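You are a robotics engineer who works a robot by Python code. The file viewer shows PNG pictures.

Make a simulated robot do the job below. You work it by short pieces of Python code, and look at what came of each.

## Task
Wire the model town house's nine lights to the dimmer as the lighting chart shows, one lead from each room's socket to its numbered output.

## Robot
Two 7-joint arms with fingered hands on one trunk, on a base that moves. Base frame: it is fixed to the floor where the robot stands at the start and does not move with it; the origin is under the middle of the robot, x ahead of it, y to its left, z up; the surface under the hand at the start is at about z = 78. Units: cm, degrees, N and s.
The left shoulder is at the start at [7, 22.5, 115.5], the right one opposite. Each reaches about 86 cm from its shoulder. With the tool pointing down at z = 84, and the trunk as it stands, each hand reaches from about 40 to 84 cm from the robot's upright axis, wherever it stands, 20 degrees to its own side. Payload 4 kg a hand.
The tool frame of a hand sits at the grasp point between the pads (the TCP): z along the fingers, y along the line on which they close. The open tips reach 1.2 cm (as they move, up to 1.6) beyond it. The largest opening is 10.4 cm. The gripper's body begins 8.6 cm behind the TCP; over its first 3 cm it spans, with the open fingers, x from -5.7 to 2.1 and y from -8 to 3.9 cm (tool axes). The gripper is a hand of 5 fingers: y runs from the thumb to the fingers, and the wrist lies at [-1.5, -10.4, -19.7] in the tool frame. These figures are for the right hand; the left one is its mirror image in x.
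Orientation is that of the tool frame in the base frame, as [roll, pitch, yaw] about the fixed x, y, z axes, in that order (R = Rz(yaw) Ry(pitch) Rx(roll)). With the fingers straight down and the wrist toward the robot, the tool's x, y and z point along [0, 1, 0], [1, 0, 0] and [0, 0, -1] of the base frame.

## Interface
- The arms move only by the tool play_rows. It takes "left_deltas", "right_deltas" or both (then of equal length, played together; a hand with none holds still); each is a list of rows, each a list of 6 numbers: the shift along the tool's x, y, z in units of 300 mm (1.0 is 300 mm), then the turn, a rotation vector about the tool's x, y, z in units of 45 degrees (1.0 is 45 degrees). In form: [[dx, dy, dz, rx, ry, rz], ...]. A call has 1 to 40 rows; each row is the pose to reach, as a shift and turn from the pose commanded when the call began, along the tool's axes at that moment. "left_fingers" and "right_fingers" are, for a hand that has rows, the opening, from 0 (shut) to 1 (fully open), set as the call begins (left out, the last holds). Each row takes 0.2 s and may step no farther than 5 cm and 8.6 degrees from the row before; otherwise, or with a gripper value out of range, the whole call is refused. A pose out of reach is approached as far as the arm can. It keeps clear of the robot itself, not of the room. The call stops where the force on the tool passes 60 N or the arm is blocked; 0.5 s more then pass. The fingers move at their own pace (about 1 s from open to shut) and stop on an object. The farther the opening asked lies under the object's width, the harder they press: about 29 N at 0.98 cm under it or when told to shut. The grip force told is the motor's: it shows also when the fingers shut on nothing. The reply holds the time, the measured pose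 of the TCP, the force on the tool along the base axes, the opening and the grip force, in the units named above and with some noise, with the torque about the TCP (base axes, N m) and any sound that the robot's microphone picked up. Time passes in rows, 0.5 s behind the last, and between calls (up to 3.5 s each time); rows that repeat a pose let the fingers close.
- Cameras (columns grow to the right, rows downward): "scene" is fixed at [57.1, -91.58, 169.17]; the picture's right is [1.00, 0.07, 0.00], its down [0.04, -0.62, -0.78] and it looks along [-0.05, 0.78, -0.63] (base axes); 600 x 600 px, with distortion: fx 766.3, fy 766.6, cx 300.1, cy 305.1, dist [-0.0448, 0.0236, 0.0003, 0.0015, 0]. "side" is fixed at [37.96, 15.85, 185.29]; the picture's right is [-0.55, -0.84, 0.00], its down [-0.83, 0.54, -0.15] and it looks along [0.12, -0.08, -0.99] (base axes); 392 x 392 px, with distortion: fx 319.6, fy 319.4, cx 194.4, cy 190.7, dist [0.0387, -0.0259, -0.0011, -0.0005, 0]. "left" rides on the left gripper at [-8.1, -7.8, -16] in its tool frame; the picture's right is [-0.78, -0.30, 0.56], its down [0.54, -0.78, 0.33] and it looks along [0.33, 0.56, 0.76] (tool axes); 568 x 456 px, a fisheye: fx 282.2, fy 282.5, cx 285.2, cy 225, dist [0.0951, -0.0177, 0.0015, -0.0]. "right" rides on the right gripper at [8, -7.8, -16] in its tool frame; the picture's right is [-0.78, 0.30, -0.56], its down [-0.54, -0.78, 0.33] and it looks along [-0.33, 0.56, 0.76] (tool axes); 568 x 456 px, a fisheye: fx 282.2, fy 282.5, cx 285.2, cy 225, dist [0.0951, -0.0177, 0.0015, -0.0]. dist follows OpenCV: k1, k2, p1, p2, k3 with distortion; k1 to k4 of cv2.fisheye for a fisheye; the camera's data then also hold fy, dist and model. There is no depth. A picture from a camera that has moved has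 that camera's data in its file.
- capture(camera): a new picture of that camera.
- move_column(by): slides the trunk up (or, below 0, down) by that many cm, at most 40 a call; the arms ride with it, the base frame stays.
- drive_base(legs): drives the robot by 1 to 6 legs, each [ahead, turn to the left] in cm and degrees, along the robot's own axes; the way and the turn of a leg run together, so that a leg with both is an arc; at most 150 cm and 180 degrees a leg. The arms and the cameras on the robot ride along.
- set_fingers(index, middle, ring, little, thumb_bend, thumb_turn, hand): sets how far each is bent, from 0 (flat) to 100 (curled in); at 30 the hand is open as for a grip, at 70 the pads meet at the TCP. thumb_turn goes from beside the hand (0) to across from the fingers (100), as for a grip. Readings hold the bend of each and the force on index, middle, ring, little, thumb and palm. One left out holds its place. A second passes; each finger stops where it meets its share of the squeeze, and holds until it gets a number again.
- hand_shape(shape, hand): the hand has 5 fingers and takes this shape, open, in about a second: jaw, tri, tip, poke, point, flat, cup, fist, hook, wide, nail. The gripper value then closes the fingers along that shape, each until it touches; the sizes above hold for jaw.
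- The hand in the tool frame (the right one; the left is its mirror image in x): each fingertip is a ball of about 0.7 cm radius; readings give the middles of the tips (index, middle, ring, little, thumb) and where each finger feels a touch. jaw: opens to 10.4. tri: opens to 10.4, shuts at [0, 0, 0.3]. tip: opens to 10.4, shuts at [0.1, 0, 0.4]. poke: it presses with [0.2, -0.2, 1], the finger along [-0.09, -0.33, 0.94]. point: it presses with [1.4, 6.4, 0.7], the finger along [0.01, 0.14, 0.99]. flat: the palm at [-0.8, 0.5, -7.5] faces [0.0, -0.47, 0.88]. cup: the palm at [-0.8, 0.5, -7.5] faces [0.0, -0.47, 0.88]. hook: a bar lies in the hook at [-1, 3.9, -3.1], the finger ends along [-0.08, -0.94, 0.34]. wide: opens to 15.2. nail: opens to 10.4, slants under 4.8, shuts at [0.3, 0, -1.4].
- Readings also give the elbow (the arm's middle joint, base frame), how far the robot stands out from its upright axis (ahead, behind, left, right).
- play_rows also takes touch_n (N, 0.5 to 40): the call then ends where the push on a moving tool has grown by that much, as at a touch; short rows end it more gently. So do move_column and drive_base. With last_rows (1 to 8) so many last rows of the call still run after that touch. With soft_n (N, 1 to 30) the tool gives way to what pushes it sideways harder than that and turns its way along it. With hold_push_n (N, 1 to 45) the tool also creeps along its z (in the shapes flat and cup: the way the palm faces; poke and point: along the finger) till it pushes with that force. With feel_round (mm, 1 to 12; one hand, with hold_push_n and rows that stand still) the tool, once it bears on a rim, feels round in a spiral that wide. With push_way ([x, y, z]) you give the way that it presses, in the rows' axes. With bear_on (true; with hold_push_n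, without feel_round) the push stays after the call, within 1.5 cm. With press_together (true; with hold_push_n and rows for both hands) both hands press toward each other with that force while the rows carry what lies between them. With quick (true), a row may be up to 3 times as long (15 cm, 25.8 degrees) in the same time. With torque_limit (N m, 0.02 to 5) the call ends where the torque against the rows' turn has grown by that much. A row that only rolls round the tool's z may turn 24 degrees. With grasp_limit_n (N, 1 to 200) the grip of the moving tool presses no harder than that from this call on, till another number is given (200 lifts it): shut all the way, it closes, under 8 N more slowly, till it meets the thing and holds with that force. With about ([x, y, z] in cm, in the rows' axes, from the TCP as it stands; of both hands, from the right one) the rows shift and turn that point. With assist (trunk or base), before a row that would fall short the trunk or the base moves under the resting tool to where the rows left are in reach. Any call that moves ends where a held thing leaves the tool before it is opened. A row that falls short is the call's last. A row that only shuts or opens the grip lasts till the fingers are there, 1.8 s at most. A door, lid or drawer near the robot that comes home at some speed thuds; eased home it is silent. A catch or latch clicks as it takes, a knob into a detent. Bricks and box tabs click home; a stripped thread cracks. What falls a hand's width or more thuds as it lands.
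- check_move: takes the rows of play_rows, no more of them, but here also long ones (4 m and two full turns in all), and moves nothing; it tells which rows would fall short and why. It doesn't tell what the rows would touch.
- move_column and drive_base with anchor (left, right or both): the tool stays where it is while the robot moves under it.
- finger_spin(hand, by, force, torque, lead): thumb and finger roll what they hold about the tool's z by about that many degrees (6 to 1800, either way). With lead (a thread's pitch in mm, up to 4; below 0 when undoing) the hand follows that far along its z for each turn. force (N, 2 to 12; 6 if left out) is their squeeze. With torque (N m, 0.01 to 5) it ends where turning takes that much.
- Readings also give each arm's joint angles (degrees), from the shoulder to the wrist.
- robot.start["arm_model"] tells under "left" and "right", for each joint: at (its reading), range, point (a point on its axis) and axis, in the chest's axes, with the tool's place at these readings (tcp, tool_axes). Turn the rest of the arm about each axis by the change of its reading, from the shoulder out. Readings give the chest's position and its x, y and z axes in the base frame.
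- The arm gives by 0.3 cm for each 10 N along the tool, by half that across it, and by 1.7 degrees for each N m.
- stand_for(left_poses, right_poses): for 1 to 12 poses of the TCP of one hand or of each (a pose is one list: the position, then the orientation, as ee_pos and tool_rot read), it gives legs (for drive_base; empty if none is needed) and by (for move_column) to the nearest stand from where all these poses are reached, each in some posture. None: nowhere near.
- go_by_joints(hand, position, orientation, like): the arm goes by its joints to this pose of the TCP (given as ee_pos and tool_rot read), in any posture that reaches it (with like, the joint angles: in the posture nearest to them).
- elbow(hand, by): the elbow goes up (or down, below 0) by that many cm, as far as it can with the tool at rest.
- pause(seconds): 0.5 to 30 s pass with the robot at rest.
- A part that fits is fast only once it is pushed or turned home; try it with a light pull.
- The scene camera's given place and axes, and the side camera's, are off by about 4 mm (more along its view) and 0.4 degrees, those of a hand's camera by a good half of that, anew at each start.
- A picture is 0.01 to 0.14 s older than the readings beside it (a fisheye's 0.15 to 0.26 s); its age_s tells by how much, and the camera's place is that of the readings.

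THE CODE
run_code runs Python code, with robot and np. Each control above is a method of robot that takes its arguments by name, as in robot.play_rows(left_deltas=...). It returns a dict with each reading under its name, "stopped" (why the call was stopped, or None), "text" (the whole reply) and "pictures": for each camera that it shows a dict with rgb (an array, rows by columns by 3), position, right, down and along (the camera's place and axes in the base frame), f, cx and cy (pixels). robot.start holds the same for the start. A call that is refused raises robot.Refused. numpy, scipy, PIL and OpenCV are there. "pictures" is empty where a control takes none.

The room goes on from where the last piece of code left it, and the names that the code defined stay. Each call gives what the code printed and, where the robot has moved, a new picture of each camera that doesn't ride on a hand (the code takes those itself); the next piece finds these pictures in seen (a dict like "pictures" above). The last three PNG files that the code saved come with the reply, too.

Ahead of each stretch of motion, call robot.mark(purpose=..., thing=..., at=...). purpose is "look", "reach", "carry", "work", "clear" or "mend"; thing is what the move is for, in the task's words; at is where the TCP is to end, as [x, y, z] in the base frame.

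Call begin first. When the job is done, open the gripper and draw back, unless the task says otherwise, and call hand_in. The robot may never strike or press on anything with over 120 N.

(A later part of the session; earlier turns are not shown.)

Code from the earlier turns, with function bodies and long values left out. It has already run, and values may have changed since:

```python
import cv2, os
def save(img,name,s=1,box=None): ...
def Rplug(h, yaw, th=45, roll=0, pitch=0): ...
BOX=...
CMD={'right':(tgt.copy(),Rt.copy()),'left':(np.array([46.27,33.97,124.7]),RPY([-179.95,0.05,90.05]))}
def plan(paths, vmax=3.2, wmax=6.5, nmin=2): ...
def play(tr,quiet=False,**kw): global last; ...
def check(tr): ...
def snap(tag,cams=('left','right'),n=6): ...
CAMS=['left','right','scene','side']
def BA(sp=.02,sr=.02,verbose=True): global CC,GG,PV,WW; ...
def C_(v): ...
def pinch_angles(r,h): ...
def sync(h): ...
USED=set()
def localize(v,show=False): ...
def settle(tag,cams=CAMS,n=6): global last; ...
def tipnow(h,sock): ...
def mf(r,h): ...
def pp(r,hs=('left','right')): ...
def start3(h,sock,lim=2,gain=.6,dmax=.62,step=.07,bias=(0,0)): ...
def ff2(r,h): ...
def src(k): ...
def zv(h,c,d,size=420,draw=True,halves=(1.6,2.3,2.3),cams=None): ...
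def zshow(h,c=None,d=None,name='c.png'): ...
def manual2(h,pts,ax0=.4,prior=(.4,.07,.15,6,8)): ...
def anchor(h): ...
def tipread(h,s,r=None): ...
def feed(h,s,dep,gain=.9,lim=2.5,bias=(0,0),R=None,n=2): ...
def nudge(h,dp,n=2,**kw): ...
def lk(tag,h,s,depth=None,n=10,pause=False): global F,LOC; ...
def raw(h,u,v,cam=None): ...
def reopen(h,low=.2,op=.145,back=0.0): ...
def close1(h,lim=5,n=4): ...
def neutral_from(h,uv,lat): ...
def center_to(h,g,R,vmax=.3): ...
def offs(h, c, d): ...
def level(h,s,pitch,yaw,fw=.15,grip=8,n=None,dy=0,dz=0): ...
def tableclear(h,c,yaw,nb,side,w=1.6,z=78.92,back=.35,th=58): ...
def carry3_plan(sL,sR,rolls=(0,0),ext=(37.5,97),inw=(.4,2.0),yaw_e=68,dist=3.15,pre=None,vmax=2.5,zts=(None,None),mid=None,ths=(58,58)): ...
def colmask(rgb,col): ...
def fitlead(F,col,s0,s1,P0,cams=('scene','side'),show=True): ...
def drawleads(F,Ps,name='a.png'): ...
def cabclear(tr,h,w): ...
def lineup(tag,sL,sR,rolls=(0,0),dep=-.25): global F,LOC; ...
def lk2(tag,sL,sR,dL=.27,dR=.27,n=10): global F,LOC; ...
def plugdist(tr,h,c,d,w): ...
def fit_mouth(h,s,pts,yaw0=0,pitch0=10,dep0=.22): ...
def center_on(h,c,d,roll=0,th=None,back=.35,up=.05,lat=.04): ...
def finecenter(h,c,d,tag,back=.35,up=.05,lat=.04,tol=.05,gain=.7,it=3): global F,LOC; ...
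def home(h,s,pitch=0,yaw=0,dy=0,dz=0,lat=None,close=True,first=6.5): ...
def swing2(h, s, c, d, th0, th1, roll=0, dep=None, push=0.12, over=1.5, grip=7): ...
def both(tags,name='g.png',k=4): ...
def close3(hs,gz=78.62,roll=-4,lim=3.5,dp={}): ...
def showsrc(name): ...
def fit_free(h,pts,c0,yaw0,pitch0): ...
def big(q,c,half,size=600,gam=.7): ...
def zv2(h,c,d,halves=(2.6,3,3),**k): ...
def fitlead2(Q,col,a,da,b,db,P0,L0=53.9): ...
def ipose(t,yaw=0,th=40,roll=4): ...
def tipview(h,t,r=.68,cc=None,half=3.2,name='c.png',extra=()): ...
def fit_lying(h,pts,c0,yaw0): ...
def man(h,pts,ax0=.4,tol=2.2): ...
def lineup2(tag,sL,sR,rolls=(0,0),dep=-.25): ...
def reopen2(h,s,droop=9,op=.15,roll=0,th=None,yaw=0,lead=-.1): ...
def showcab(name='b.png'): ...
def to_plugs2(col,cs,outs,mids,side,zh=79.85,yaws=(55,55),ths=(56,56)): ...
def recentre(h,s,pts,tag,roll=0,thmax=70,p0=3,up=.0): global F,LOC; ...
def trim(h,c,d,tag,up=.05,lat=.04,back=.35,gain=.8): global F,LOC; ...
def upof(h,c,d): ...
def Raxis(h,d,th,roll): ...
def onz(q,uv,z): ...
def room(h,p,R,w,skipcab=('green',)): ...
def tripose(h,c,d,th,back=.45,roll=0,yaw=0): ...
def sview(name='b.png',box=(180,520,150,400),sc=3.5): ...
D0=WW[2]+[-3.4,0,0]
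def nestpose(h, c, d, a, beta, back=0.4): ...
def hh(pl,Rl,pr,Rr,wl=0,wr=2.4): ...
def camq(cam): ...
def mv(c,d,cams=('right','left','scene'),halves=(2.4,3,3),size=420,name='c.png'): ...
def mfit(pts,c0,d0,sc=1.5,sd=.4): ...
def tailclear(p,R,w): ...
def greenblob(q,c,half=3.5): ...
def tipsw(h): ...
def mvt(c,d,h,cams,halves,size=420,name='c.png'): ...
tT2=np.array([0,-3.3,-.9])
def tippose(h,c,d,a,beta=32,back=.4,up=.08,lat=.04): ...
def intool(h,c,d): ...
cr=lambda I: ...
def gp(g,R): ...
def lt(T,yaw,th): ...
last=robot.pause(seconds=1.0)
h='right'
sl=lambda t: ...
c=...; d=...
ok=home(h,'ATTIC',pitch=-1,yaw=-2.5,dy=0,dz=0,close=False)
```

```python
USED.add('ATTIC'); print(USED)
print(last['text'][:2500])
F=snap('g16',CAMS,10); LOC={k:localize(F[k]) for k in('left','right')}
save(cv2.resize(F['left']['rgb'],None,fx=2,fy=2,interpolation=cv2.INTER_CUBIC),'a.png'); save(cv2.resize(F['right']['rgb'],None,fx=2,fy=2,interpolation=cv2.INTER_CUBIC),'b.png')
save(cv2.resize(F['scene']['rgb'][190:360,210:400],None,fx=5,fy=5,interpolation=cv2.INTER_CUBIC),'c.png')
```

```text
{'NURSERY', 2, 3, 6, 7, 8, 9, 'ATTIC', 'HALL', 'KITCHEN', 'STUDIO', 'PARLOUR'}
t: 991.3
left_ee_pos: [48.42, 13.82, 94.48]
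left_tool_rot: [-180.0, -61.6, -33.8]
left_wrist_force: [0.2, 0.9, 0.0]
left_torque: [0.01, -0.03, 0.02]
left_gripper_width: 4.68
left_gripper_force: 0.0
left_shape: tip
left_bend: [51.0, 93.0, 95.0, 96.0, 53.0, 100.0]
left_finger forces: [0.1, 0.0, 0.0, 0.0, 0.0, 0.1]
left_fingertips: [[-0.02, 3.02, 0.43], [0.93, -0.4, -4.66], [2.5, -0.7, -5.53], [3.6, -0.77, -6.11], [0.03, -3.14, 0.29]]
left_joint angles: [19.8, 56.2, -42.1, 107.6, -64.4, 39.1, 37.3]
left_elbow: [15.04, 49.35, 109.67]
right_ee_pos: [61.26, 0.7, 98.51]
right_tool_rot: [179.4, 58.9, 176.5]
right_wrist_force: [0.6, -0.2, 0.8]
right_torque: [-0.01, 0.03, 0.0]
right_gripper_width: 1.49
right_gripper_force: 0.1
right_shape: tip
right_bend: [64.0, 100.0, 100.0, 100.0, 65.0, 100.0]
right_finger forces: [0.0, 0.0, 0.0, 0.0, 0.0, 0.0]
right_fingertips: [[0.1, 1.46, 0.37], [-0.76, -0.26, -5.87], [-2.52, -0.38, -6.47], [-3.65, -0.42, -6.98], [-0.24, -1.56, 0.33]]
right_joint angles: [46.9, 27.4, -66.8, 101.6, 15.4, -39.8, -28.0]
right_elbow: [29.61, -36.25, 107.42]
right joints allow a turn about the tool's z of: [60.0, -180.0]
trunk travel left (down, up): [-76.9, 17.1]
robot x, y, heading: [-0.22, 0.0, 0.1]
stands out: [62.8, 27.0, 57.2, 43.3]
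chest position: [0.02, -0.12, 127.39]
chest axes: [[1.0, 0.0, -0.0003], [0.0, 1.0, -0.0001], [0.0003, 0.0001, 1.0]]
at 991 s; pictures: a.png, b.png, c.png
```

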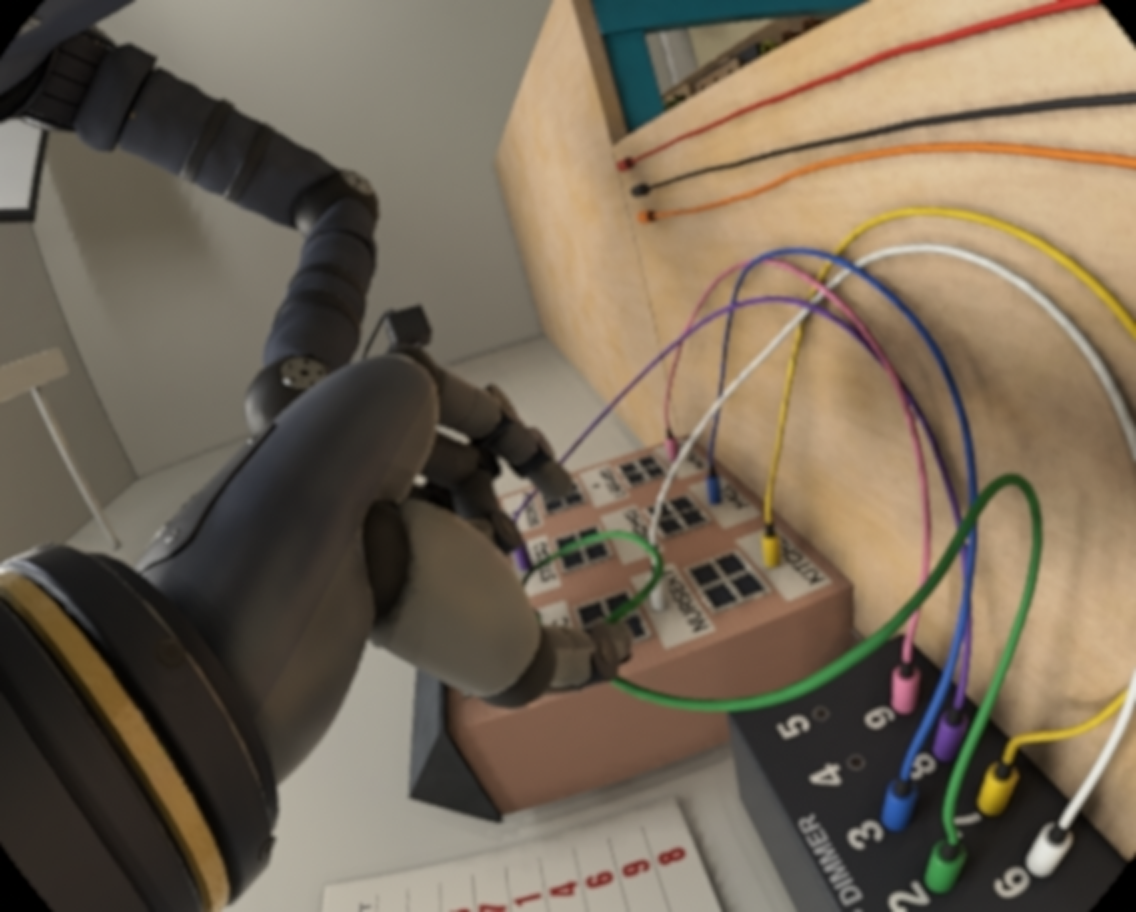

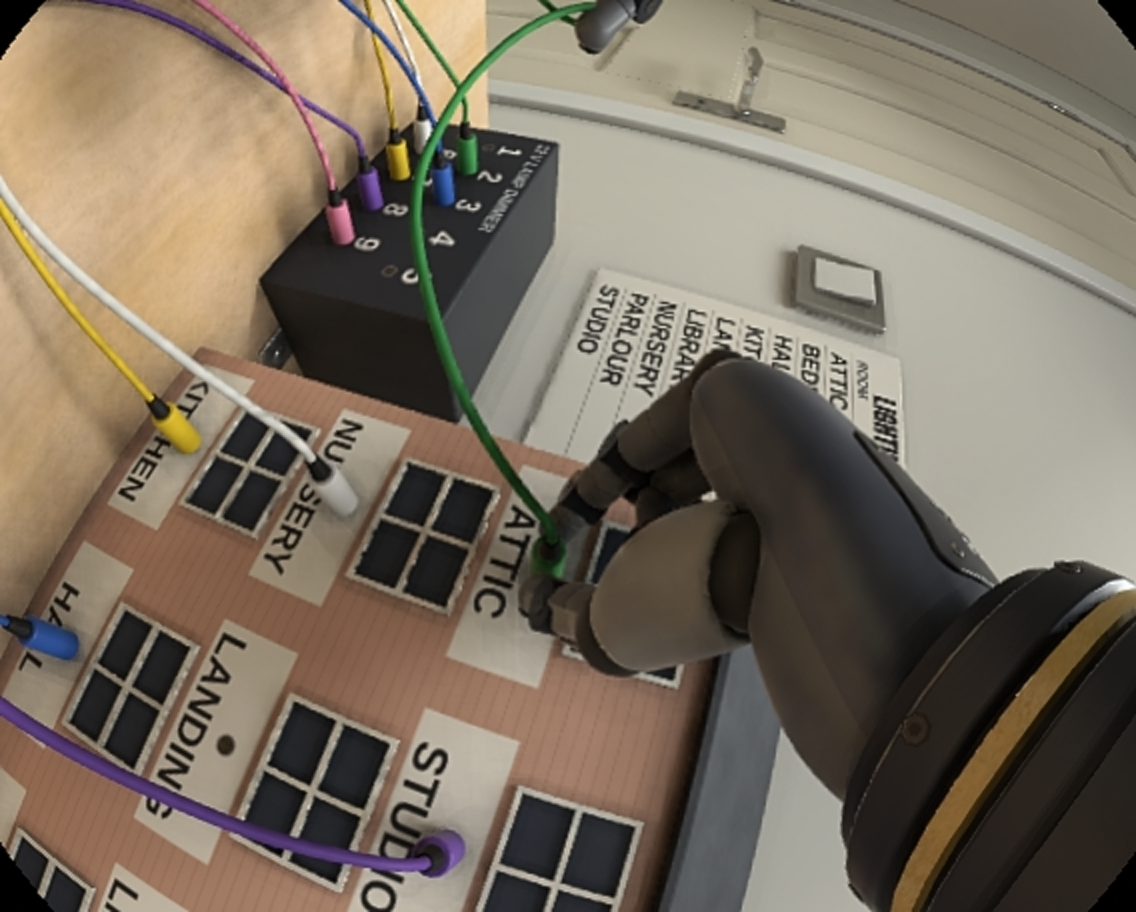

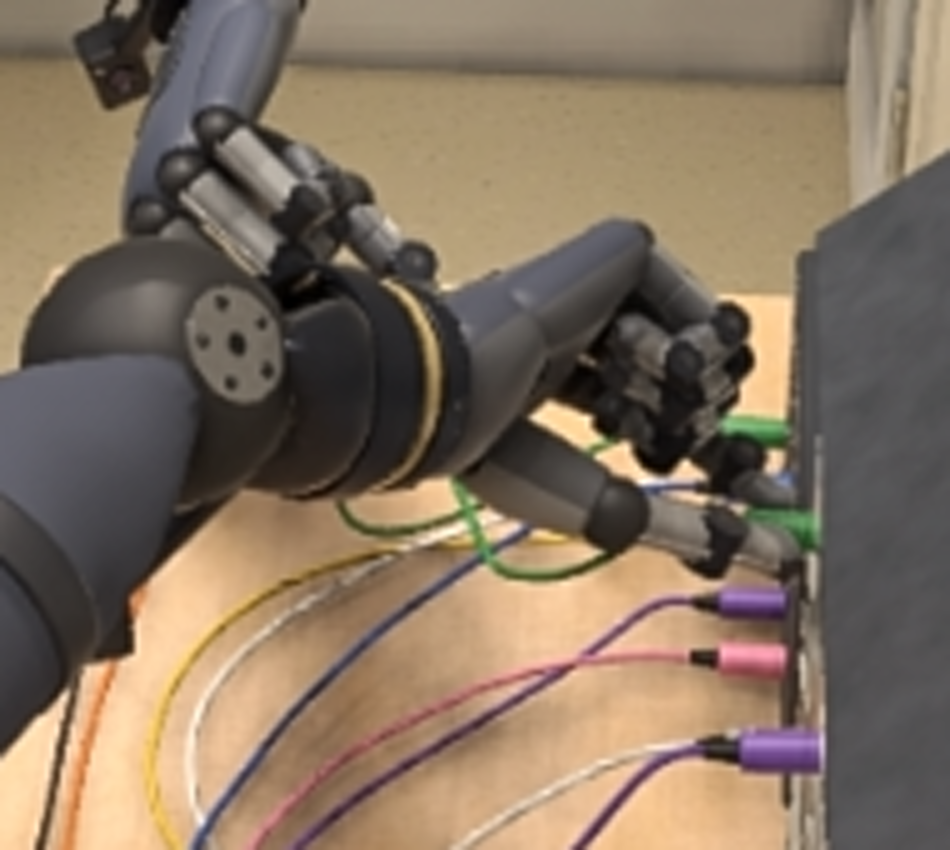

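```python
def enh(I,g=.6):
    I=I.astype(float); Y=I.mean(2,keepdims=True); return np.clip(((Y/np.percentile(Y,98))**g*220)*(I/(Y+2)),0,255).astype(np.uint8)
A=cv2.resize(enh(F['left']['rgb'][285:375,250:340]),(630,630),interpolation=cv2.INTER_CUBIC)
B=cv2.resize(enh(F['right']['rgb'][0:45,260:350]),(630,315),interpolation=cv2.INTER_CUBIC)
save(np.hstack([A,np.vstack([B,B*0])]),'a.png')
import linecache
ks=sorted([k for k in linecache.cache if k.startswith('code') or 'code' in k[:8]])
print(len(ks),ks[-5:])
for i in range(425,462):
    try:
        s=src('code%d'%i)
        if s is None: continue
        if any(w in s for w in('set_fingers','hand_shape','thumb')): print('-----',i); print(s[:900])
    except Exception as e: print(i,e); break
```

```text
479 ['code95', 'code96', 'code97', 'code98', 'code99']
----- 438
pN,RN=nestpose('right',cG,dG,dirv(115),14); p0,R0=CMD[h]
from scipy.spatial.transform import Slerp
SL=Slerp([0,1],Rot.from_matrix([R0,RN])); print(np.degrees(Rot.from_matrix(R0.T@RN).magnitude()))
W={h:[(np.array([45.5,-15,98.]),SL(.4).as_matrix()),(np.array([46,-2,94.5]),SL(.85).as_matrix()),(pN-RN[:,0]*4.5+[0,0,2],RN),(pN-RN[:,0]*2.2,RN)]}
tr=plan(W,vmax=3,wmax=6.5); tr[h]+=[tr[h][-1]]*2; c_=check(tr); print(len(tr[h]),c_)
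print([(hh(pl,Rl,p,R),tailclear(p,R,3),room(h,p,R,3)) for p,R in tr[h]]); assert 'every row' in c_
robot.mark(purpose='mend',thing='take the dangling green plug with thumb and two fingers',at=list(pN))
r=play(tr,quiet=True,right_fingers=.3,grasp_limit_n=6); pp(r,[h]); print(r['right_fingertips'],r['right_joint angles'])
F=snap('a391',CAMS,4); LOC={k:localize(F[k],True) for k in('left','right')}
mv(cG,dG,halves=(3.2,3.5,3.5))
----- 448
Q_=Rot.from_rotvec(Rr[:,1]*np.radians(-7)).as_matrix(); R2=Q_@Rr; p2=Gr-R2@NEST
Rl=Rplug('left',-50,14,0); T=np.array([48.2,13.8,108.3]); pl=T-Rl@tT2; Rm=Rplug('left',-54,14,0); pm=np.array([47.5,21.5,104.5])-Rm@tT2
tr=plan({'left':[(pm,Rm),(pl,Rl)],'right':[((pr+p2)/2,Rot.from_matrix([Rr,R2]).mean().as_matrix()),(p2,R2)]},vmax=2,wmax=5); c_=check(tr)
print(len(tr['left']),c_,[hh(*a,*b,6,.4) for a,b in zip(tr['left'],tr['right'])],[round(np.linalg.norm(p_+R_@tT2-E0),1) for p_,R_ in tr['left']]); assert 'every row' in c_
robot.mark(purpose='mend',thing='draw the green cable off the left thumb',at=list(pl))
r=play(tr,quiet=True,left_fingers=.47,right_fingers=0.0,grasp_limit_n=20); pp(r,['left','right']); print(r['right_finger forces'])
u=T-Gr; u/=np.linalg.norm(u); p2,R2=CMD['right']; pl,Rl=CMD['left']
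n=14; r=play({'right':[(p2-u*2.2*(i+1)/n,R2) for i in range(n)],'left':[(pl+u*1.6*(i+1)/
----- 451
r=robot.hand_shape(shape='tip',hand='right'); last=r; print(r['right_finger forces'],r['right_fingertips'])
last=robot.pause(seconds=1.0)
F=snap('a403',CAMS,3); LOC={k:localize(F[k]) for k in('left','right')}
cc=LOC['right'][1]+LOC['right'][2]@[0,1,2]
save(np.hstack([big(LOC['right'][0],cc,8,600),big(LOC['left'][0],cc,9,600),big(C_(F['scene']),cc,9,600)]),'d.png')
at 991 s; pictures: a.png
```

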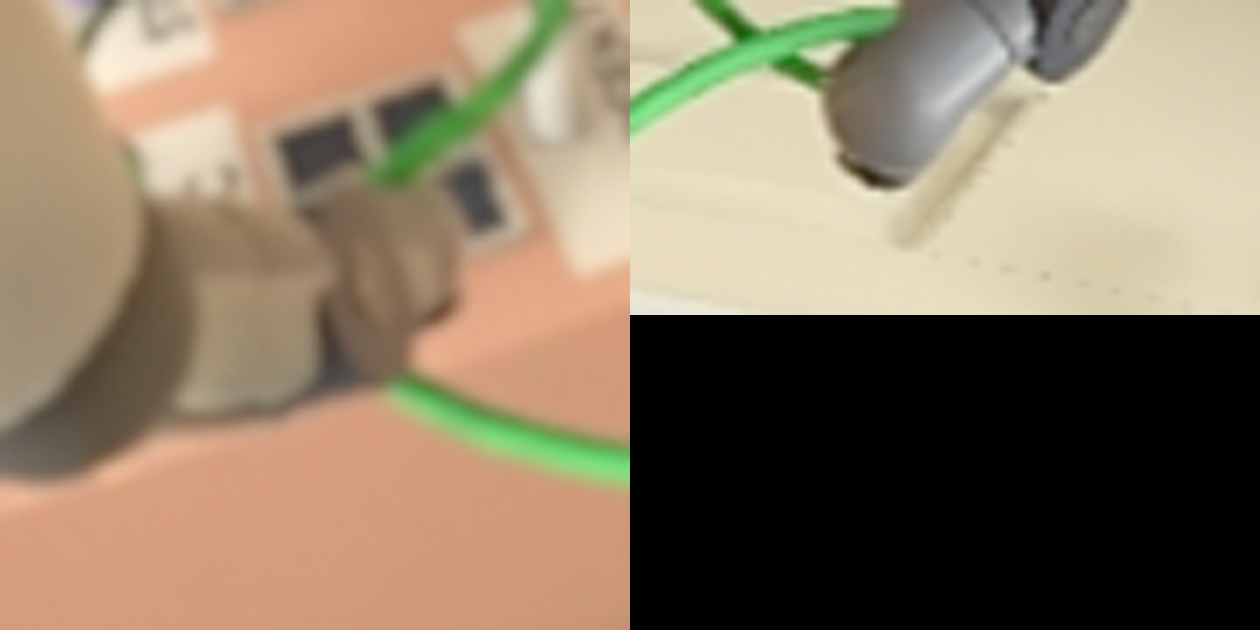

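```python
for n in ['to_plugs2','room','hh','tailclear','cabclear','Rplug','sync','big','handballs']: showsrc(n)
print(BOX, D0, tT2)
```

```text
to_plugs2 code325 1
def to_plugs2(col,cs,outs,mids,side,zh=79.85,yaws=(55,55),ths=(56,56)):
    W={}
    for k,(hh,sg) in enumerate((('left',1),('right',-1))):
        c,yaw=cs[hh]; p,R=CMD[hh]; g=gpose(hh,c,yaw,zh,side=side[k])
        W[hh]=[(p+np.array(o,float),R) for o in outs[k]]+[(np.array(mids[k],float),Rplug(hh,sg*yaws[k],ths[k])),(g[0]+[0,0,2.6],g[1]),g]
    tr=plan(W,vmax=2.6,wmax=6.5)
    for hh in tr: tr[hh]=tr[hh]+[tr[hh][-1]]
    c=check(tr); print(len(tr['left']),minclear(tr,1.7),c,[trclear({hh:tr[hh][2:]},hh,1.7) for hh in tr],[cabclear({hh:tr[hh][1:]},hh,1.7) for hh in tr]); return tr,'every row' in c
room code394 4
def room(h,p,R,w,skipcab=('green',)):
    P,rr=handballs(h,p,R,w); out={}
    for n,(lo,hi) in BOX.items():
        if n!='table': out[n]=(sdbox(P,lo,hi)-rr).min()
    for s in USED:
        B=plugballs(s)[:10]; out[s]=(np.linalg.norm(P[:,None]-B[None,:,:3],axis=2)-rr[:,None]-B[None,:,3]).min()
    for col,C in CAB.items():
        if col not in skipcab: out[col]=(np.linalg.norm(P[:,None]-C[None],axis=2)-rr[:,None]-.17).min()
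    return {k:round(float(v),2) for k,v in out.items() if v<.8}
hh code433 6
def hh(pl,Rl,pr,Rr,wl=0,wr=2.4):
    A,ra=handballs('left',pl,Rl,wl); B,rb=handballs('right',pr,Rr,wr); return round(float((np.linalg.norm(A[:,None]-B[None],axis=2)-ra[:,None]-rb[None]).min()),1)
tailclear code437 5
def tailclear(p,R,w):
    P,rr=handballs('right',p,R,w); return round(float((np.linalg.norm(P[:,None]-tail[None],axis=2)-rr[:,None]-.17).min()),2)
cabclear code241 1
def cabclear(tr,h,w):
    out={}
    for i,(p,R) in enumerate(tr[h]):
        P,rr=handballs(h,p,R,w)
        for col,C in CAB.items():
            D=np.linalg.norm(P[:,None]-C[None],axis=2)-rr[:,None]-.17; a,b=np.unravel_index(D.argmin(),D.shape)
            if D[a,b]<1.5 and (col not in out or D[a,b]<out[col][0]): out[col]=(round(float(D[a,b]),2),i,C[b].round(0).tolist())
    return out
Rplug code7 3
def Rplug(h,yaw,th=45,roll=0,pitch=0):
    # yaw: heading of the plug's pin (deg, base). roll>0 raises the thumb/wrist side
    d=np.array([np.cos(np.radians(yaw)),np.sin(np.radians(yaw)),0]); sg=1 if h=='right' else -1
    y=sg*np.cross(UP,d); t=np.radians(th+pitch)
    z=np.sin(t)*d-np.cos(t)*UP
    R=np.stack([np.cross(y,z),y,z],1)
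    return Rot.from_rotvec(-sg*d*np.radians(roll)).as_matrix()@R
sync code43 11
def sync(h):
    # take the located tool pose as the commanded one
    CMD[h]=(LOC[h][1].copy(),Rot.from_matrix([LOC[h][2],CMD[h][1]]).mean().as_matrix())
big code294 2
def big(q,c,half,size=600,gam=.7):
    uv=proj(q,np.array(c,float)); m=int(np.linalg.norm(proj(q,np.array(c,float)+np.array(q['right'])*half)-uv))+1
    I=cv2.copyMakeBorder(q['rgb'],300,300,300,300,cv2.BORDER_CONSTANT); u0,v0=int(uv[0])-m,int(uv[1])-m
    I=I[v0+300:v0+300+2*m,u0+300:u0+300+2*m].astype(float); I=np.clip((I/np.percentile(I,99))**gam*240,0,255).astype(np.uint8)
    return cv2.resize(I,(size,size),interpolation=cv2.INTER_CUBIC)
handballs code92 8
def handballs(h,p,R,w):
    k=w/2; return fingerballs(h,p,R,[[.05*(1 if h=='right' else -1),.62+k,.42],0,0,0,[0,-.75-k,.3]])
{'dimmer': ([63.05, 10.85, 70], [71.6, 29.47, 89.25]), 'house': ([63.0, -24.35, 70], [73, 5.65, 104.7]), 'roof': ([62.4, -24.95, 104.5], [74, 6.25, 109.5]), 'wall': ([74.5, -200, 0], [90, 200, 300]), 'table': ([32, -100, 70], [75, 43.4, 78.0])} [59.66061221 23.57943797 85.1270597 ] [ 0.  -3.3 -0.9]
at 991 s; pictures: none, as the robot has not moved
```

```python
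A0=WW['ATTIC']+[-3.4,0,.05]
sync('right'); p,R=CMD['right']
WR=[(p+[-.5,0,1.1],R),(p+[-3,-.5,2.6],R),(np.array([53.,-2.5,105]),Rplug('right',12,66))]
WL=[lt([49.5,17,96],-34,62),lt([49.8,16.5,99],-34,64),lt([50,13.5,108],-38,72)]
tr=plan({'left':WL,'right':WR},vmax=2.2,wmax=5)
for k in tr: tr[k]+=[tr[k][-1]]
c_=check(tr); print(len(tr['left']),c_)
for a,b in zip(tr['left'],tr['right']):
    T=a[0]+a[1]@tT2; print(hh(*a,*b,4.7,1.5),room('right',*b,1.5),room('left',*a,4.7),round(np.linalg.norm(T-A0),1),round(np.linalg.norm(T-D0),1))
```

```text
9 every row is in reach
10.6 {'ATTIC': 0.56} {} 19.4 16.2
9.6 {} {} 19.0 17.3
8.2 {} {} 18.6 18.8
7.2 {} {} 18.4 20.6
6.6 {} {} 18.4 22.5
6.4 {} {} 18.5 24.3
6.5 {} {} 18.7 25.8
6.6 {} {} 18.8 26.8
6.6 {} {} 18.8 26.8
at 991 s; pictures: scene, side
```

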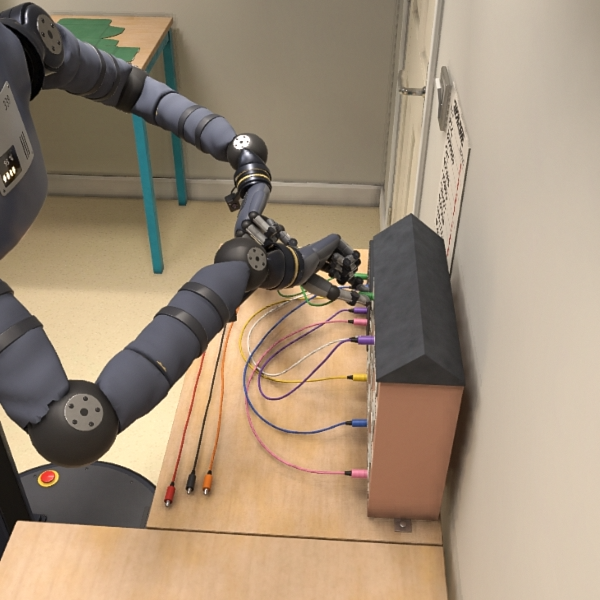

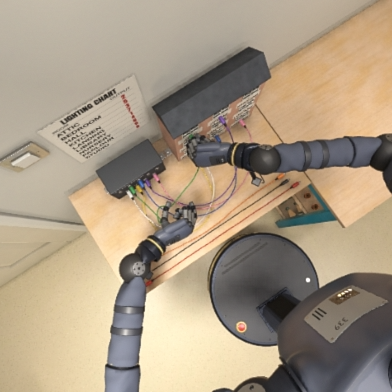

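```python
robot.mark(purpose='clear',thing='green lead, attic plug let go',at=list(WR[-1][0]))
r=play(tr,quiet=True); pp(r,['left','right'])
F=settle('g17',CAMS,10); LOC={k:localize(F[k],True) for k in('left','right')}
T=LOC['left'][1]+LOC['left'][2]@tT2
save(np.hstack([big(LOC['right'][0],T,3.5,600),big(LOC['left'][0],T,3.5,600),big(C_(F['scene']),T,5,600)]),'a.png')
save(cv2.resize(F['right']['rgb'],None,fx=2,fy=2,interpolation=cv2.INTER_CUBIC),'b.png')
```

```text
left pos [48.75, 10.07, 107.67] w 4.68 g 0.0 ff 0.0 0.0 ang None tips [-0.02, 3.02, 0.43] [0.03, -3.14, 0.29] F [-0.5, 0.4, -0.5] None
right pos [53.11, -2.47, 105.04] w 1.66 g 0.0 ff 0.1 0.1 ang None tips [0.07, 1.54, 0.38] [0.04, -1.7, 0.27] F [-0.7, 0.3, 0.6] None
  localize left [-0.06 -0.05  0.08  0.04 -0.06 -0.01] 3 pts, median err 0.26 max 0.4
  localize right [-0.03  0.05 -0.04 -0.04 -0.03  0.01] 18 pts, median err 0.18 max 0.9
at 994 s; pictures: scene, side, a.png, b.png
```

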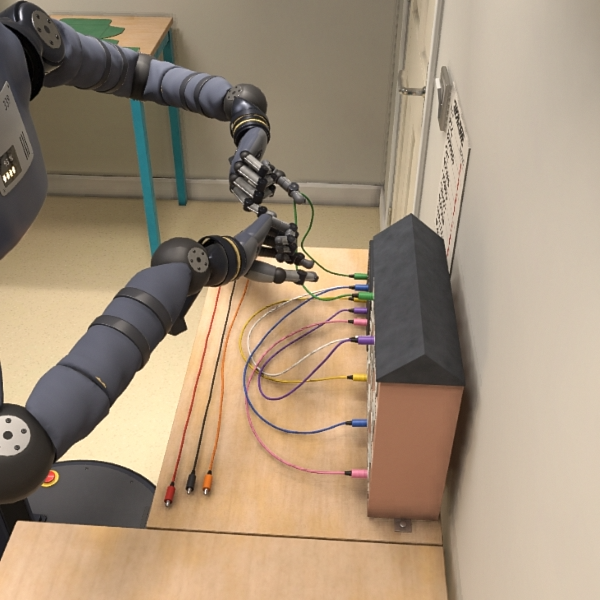

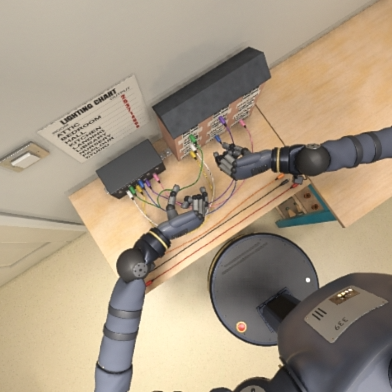

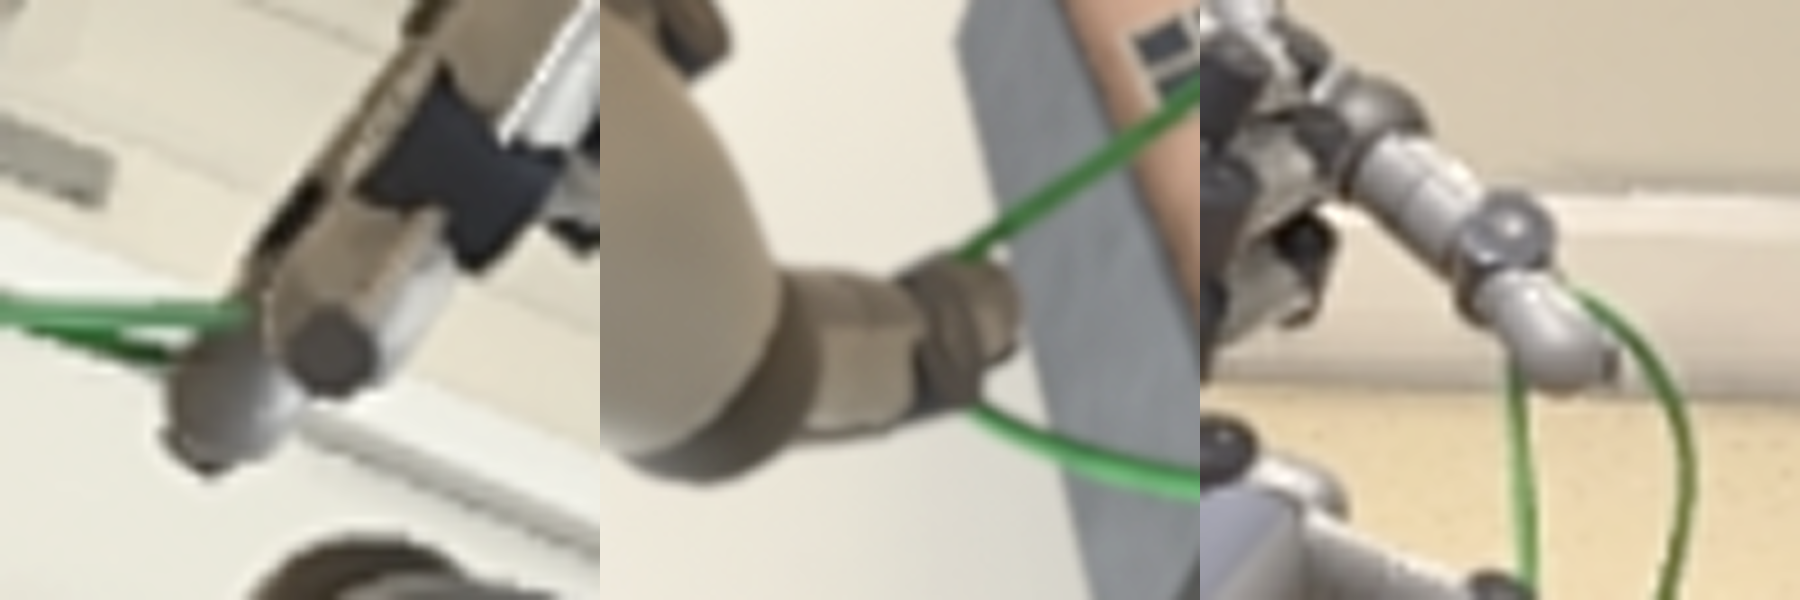

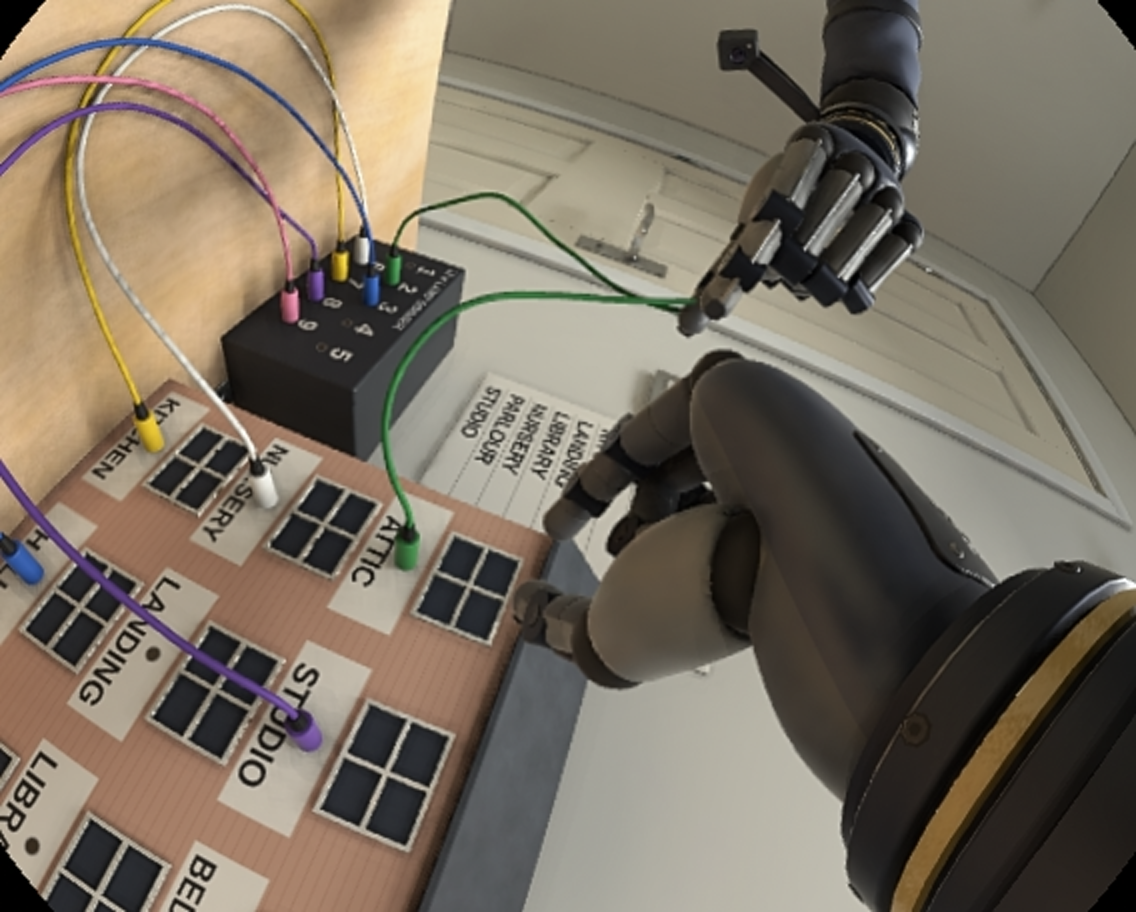

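```python
n2=np.array([0,.495,.869]); ph=np.radians(18); w=np.cos(ph)*n2+np.sin(ph)*np.array([-1,0,0]); foot=np.array([59.6,5.8,95.2])
AP=foot+w*21; print(AP,np.linalg.norm(AP-A0),np.linalg.norm(AP-D0))
tr=plan({'left':[lt(AP,-38,100)]},vmax=1.5,wmax=5); c_=check(tr); print(len(tr['left']),c_)
print([(hh(*a,*CMD['right'],4.7,1.5),room('left',*a,4.7)) for a in tr['left']])
p,R=tr['left'][-1]; print(check({'left':[(p,R),(p+w*5,R)]}))
```

```text
[ 53.11064312  15.68623249 112.55583037] 21.7951361116457 29.283822292870468
8 every row is in reach
[(6.7, {}), (6.9, {}), (7.3, {}), (7.8, {}), (8.3, {}), (8.9, {}), (9.3, {}), (9.6, {})]
every row is in reach
at 994 s; pictures: scene, side
```

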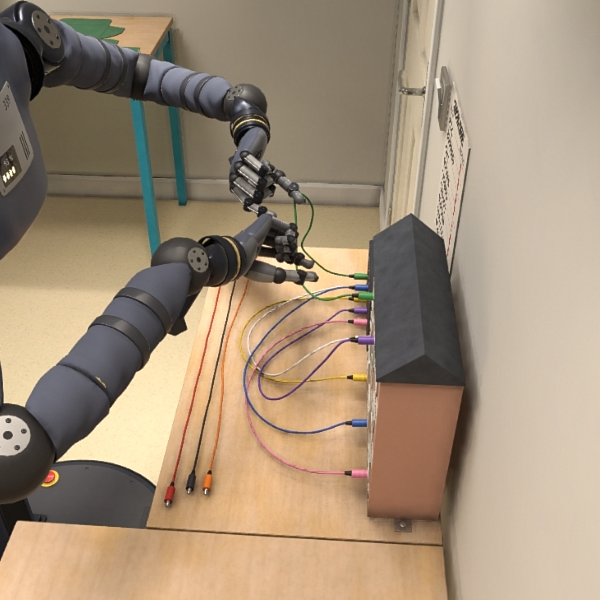

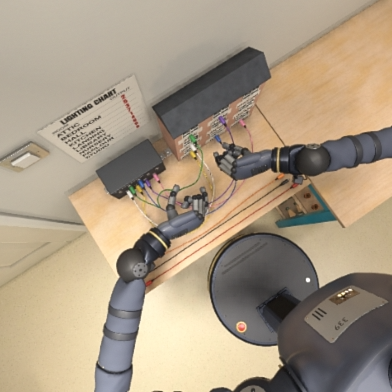

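```python
AP=foot+w*20.3
tr=plan({'left':[lt(AP,-38,100)]},vmax=1.5,wmax=5); p,R=tr['left'][-1]
tr['left']+=[(p+w*.2*(i+1),R) for i in range(20)]
robot.mark(purpose='mend',thing='draw the left thumb off the green cable',at=list(p+w*4))
r=play(tr,quiet=True,touch_n=3); pp(r,['left'])
def thumblook(tag):
    global F,LOC,T
    F=settle(tag,CAMS,8); LOC={k:localize(F[k]) for k in('left','right')}
    T=LOC['left'][1]+LOC['left'][2]@tT2; f=np.array(mf(last,'left')); uA=(A0-T)/np.linalg.norm(A0-T); uD=(D0-T)/np.linalg.norm(D0-T)
    print('T',T.round(2),'dist',np.linalg.norm(T-A0).round(2),np.linalg.norm(T-D0).round(2),'F',f,'tensions A,D',np.linalg.lstsq(np.c_[uA,uD],f,rcond=None)[0].round(1),last['left_finger forces'],last['left_fingertips'][4])
    save(np.hstack([big(LOC['right'][0],T,3.5,600),big(LOC['left'][0],T,3.5,600),big(C_(F['scene']),T,5,600)]),'a.png')
    save(cv2.resize(F['right']['rgb'],None,fx=2,fy=2,interpolation=cv2.INTER_CUBIC),'b.png'); return uA,uD
uA,uD=thumblook('g18')
```

```text
left pos [51.52, 13.26, 113.9] w 4.86 g 0.1 ff 0.1 0.1 ang None tips [-0.02, 3.02, 0.43] [0.03, -3.14, 0.29] F [0.8, 0.6, -2.3] stopped in row 21 (left hand): the force on the tool changed by as much as was asked; the commanded pose now lies on the row's line, as far along as the tool got
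T [ 52.78  16.34 113.72] dist 23.12 30.29 F [ 0.85  0.65 -2.89] tensions A,D [0.1 3. ] [0.1, 0.0, 0.1, 0.0, 0.1, 0.0] [-0.06, -3.4, 0.43]
at 1000 s; pictures: scene, side, a.png, b.png
```

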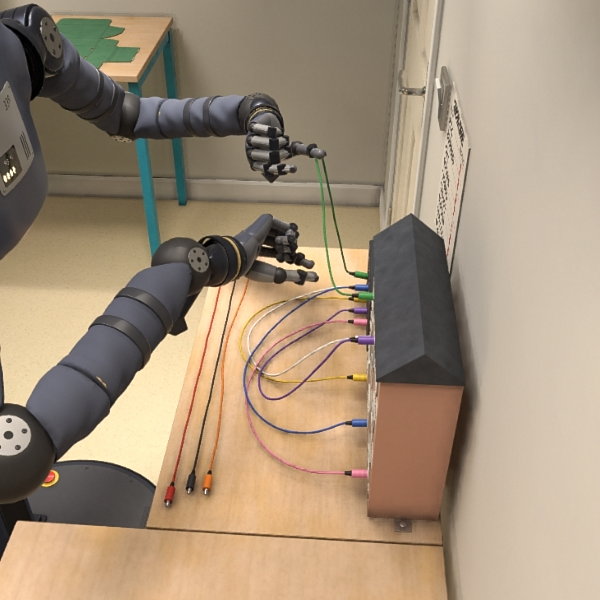

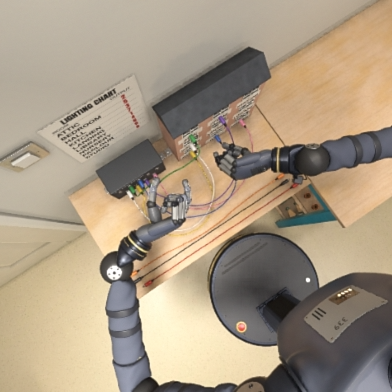

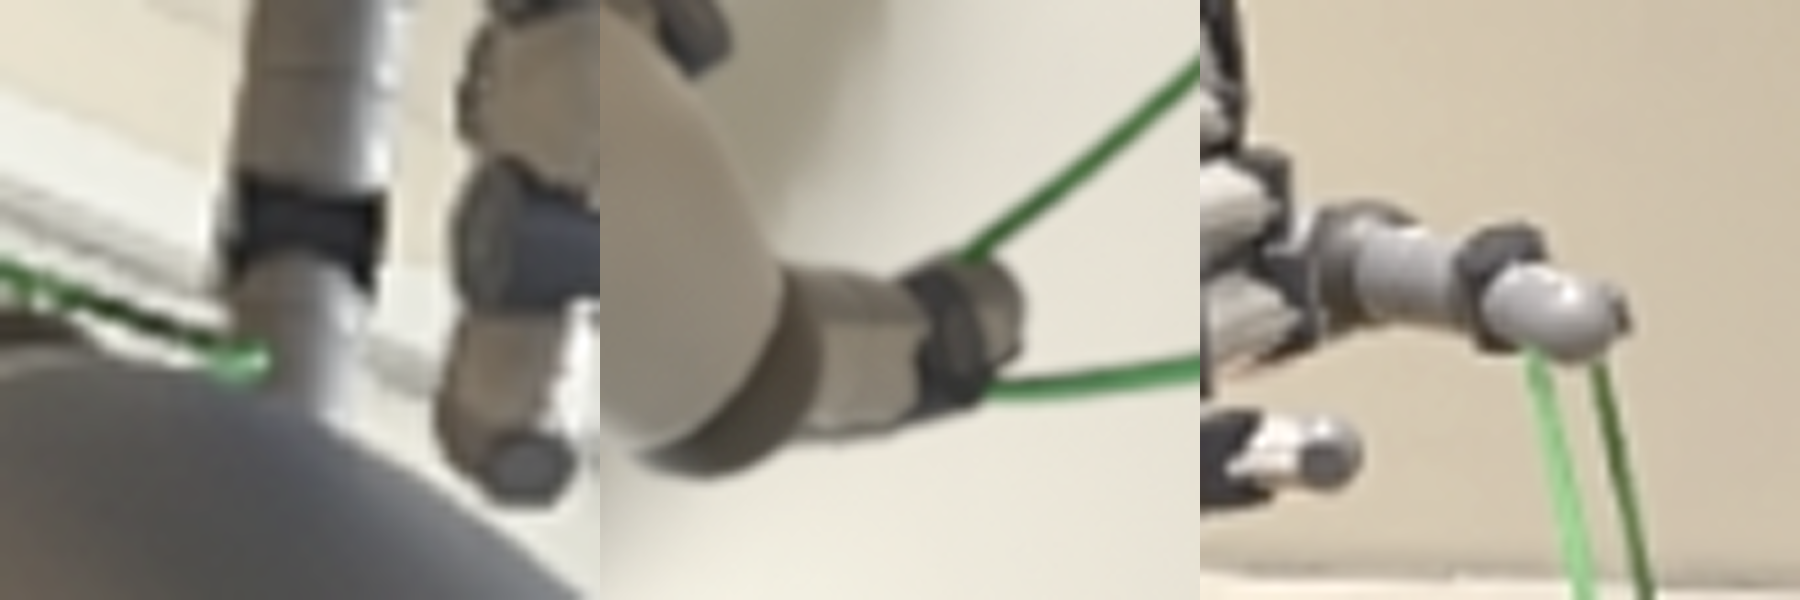

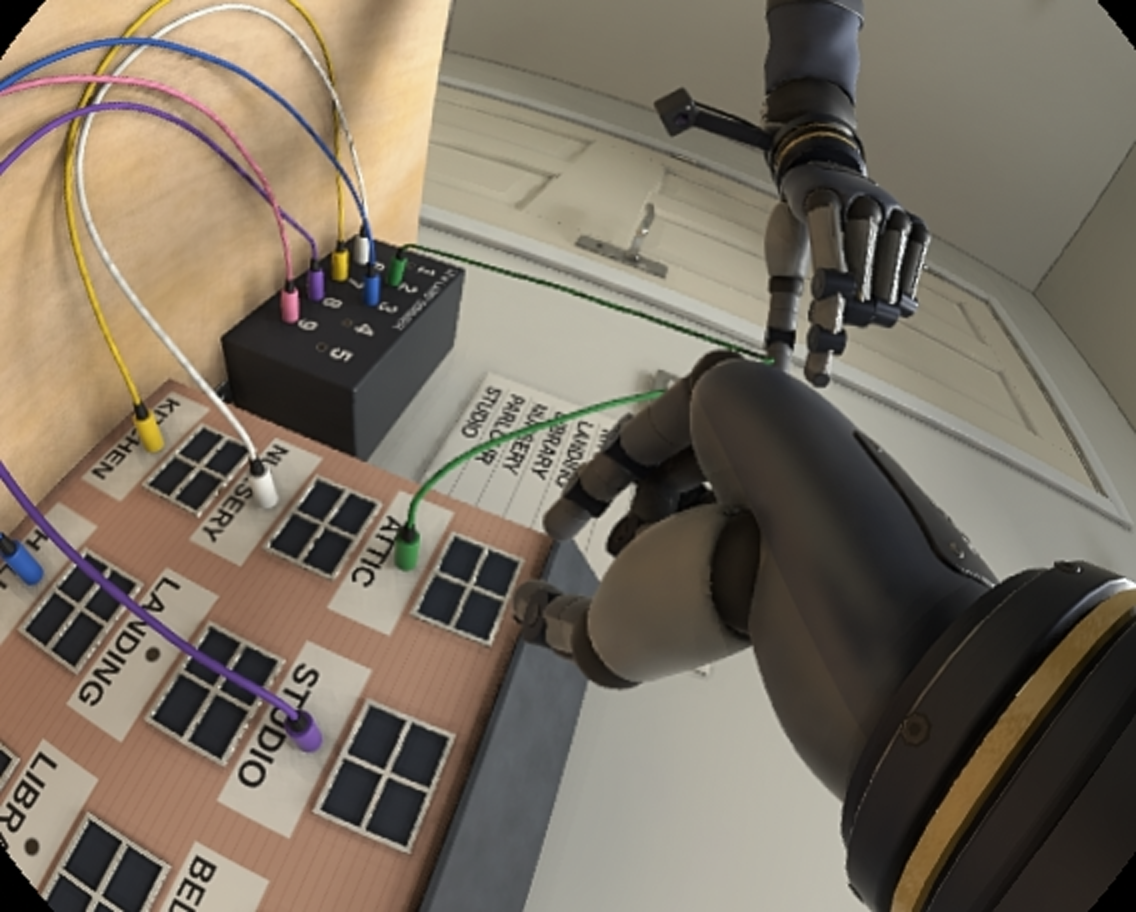

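```python
e=-uA-(-uA@uD)*uD; e/=np.linalg.norm(e); print(e)
p,R=CMD['left']; r=play({'left':[(p+e*.15*(i+1),R) for i in range(18)]},quiet=True,touch_n=3); pp(r,['left'])
uA,uD=thumblook('g19')
```

```text
[-0.2054529   0.95937992  0.19333723]
left pos [51.08, 15.18, 114.22] w 4.88 g 0.0 ff 0.0 0.0 ang None tips [-0.02, 3.02, 0.43] [-0.09, -3.2, 0.25] F [0.9, -1.3, -4.0] stopped in row 16 (left hand): the force on the tool changed by as much as was asked; the commanded pose now lies on the row's line, as far along as the tool got
T [ 52.36  18.29 114.1 ] dist 24.85 30.35 F [ 1.28 -1.61 -4.59] tensions A,D [2.9 2.8] [0.1, 0.1, 0.1, 0.0, 0.0, 0.0] [0.05, -3.31, 0.3]
at 1004 s; pictures: scene, side, a.png, b.png
```

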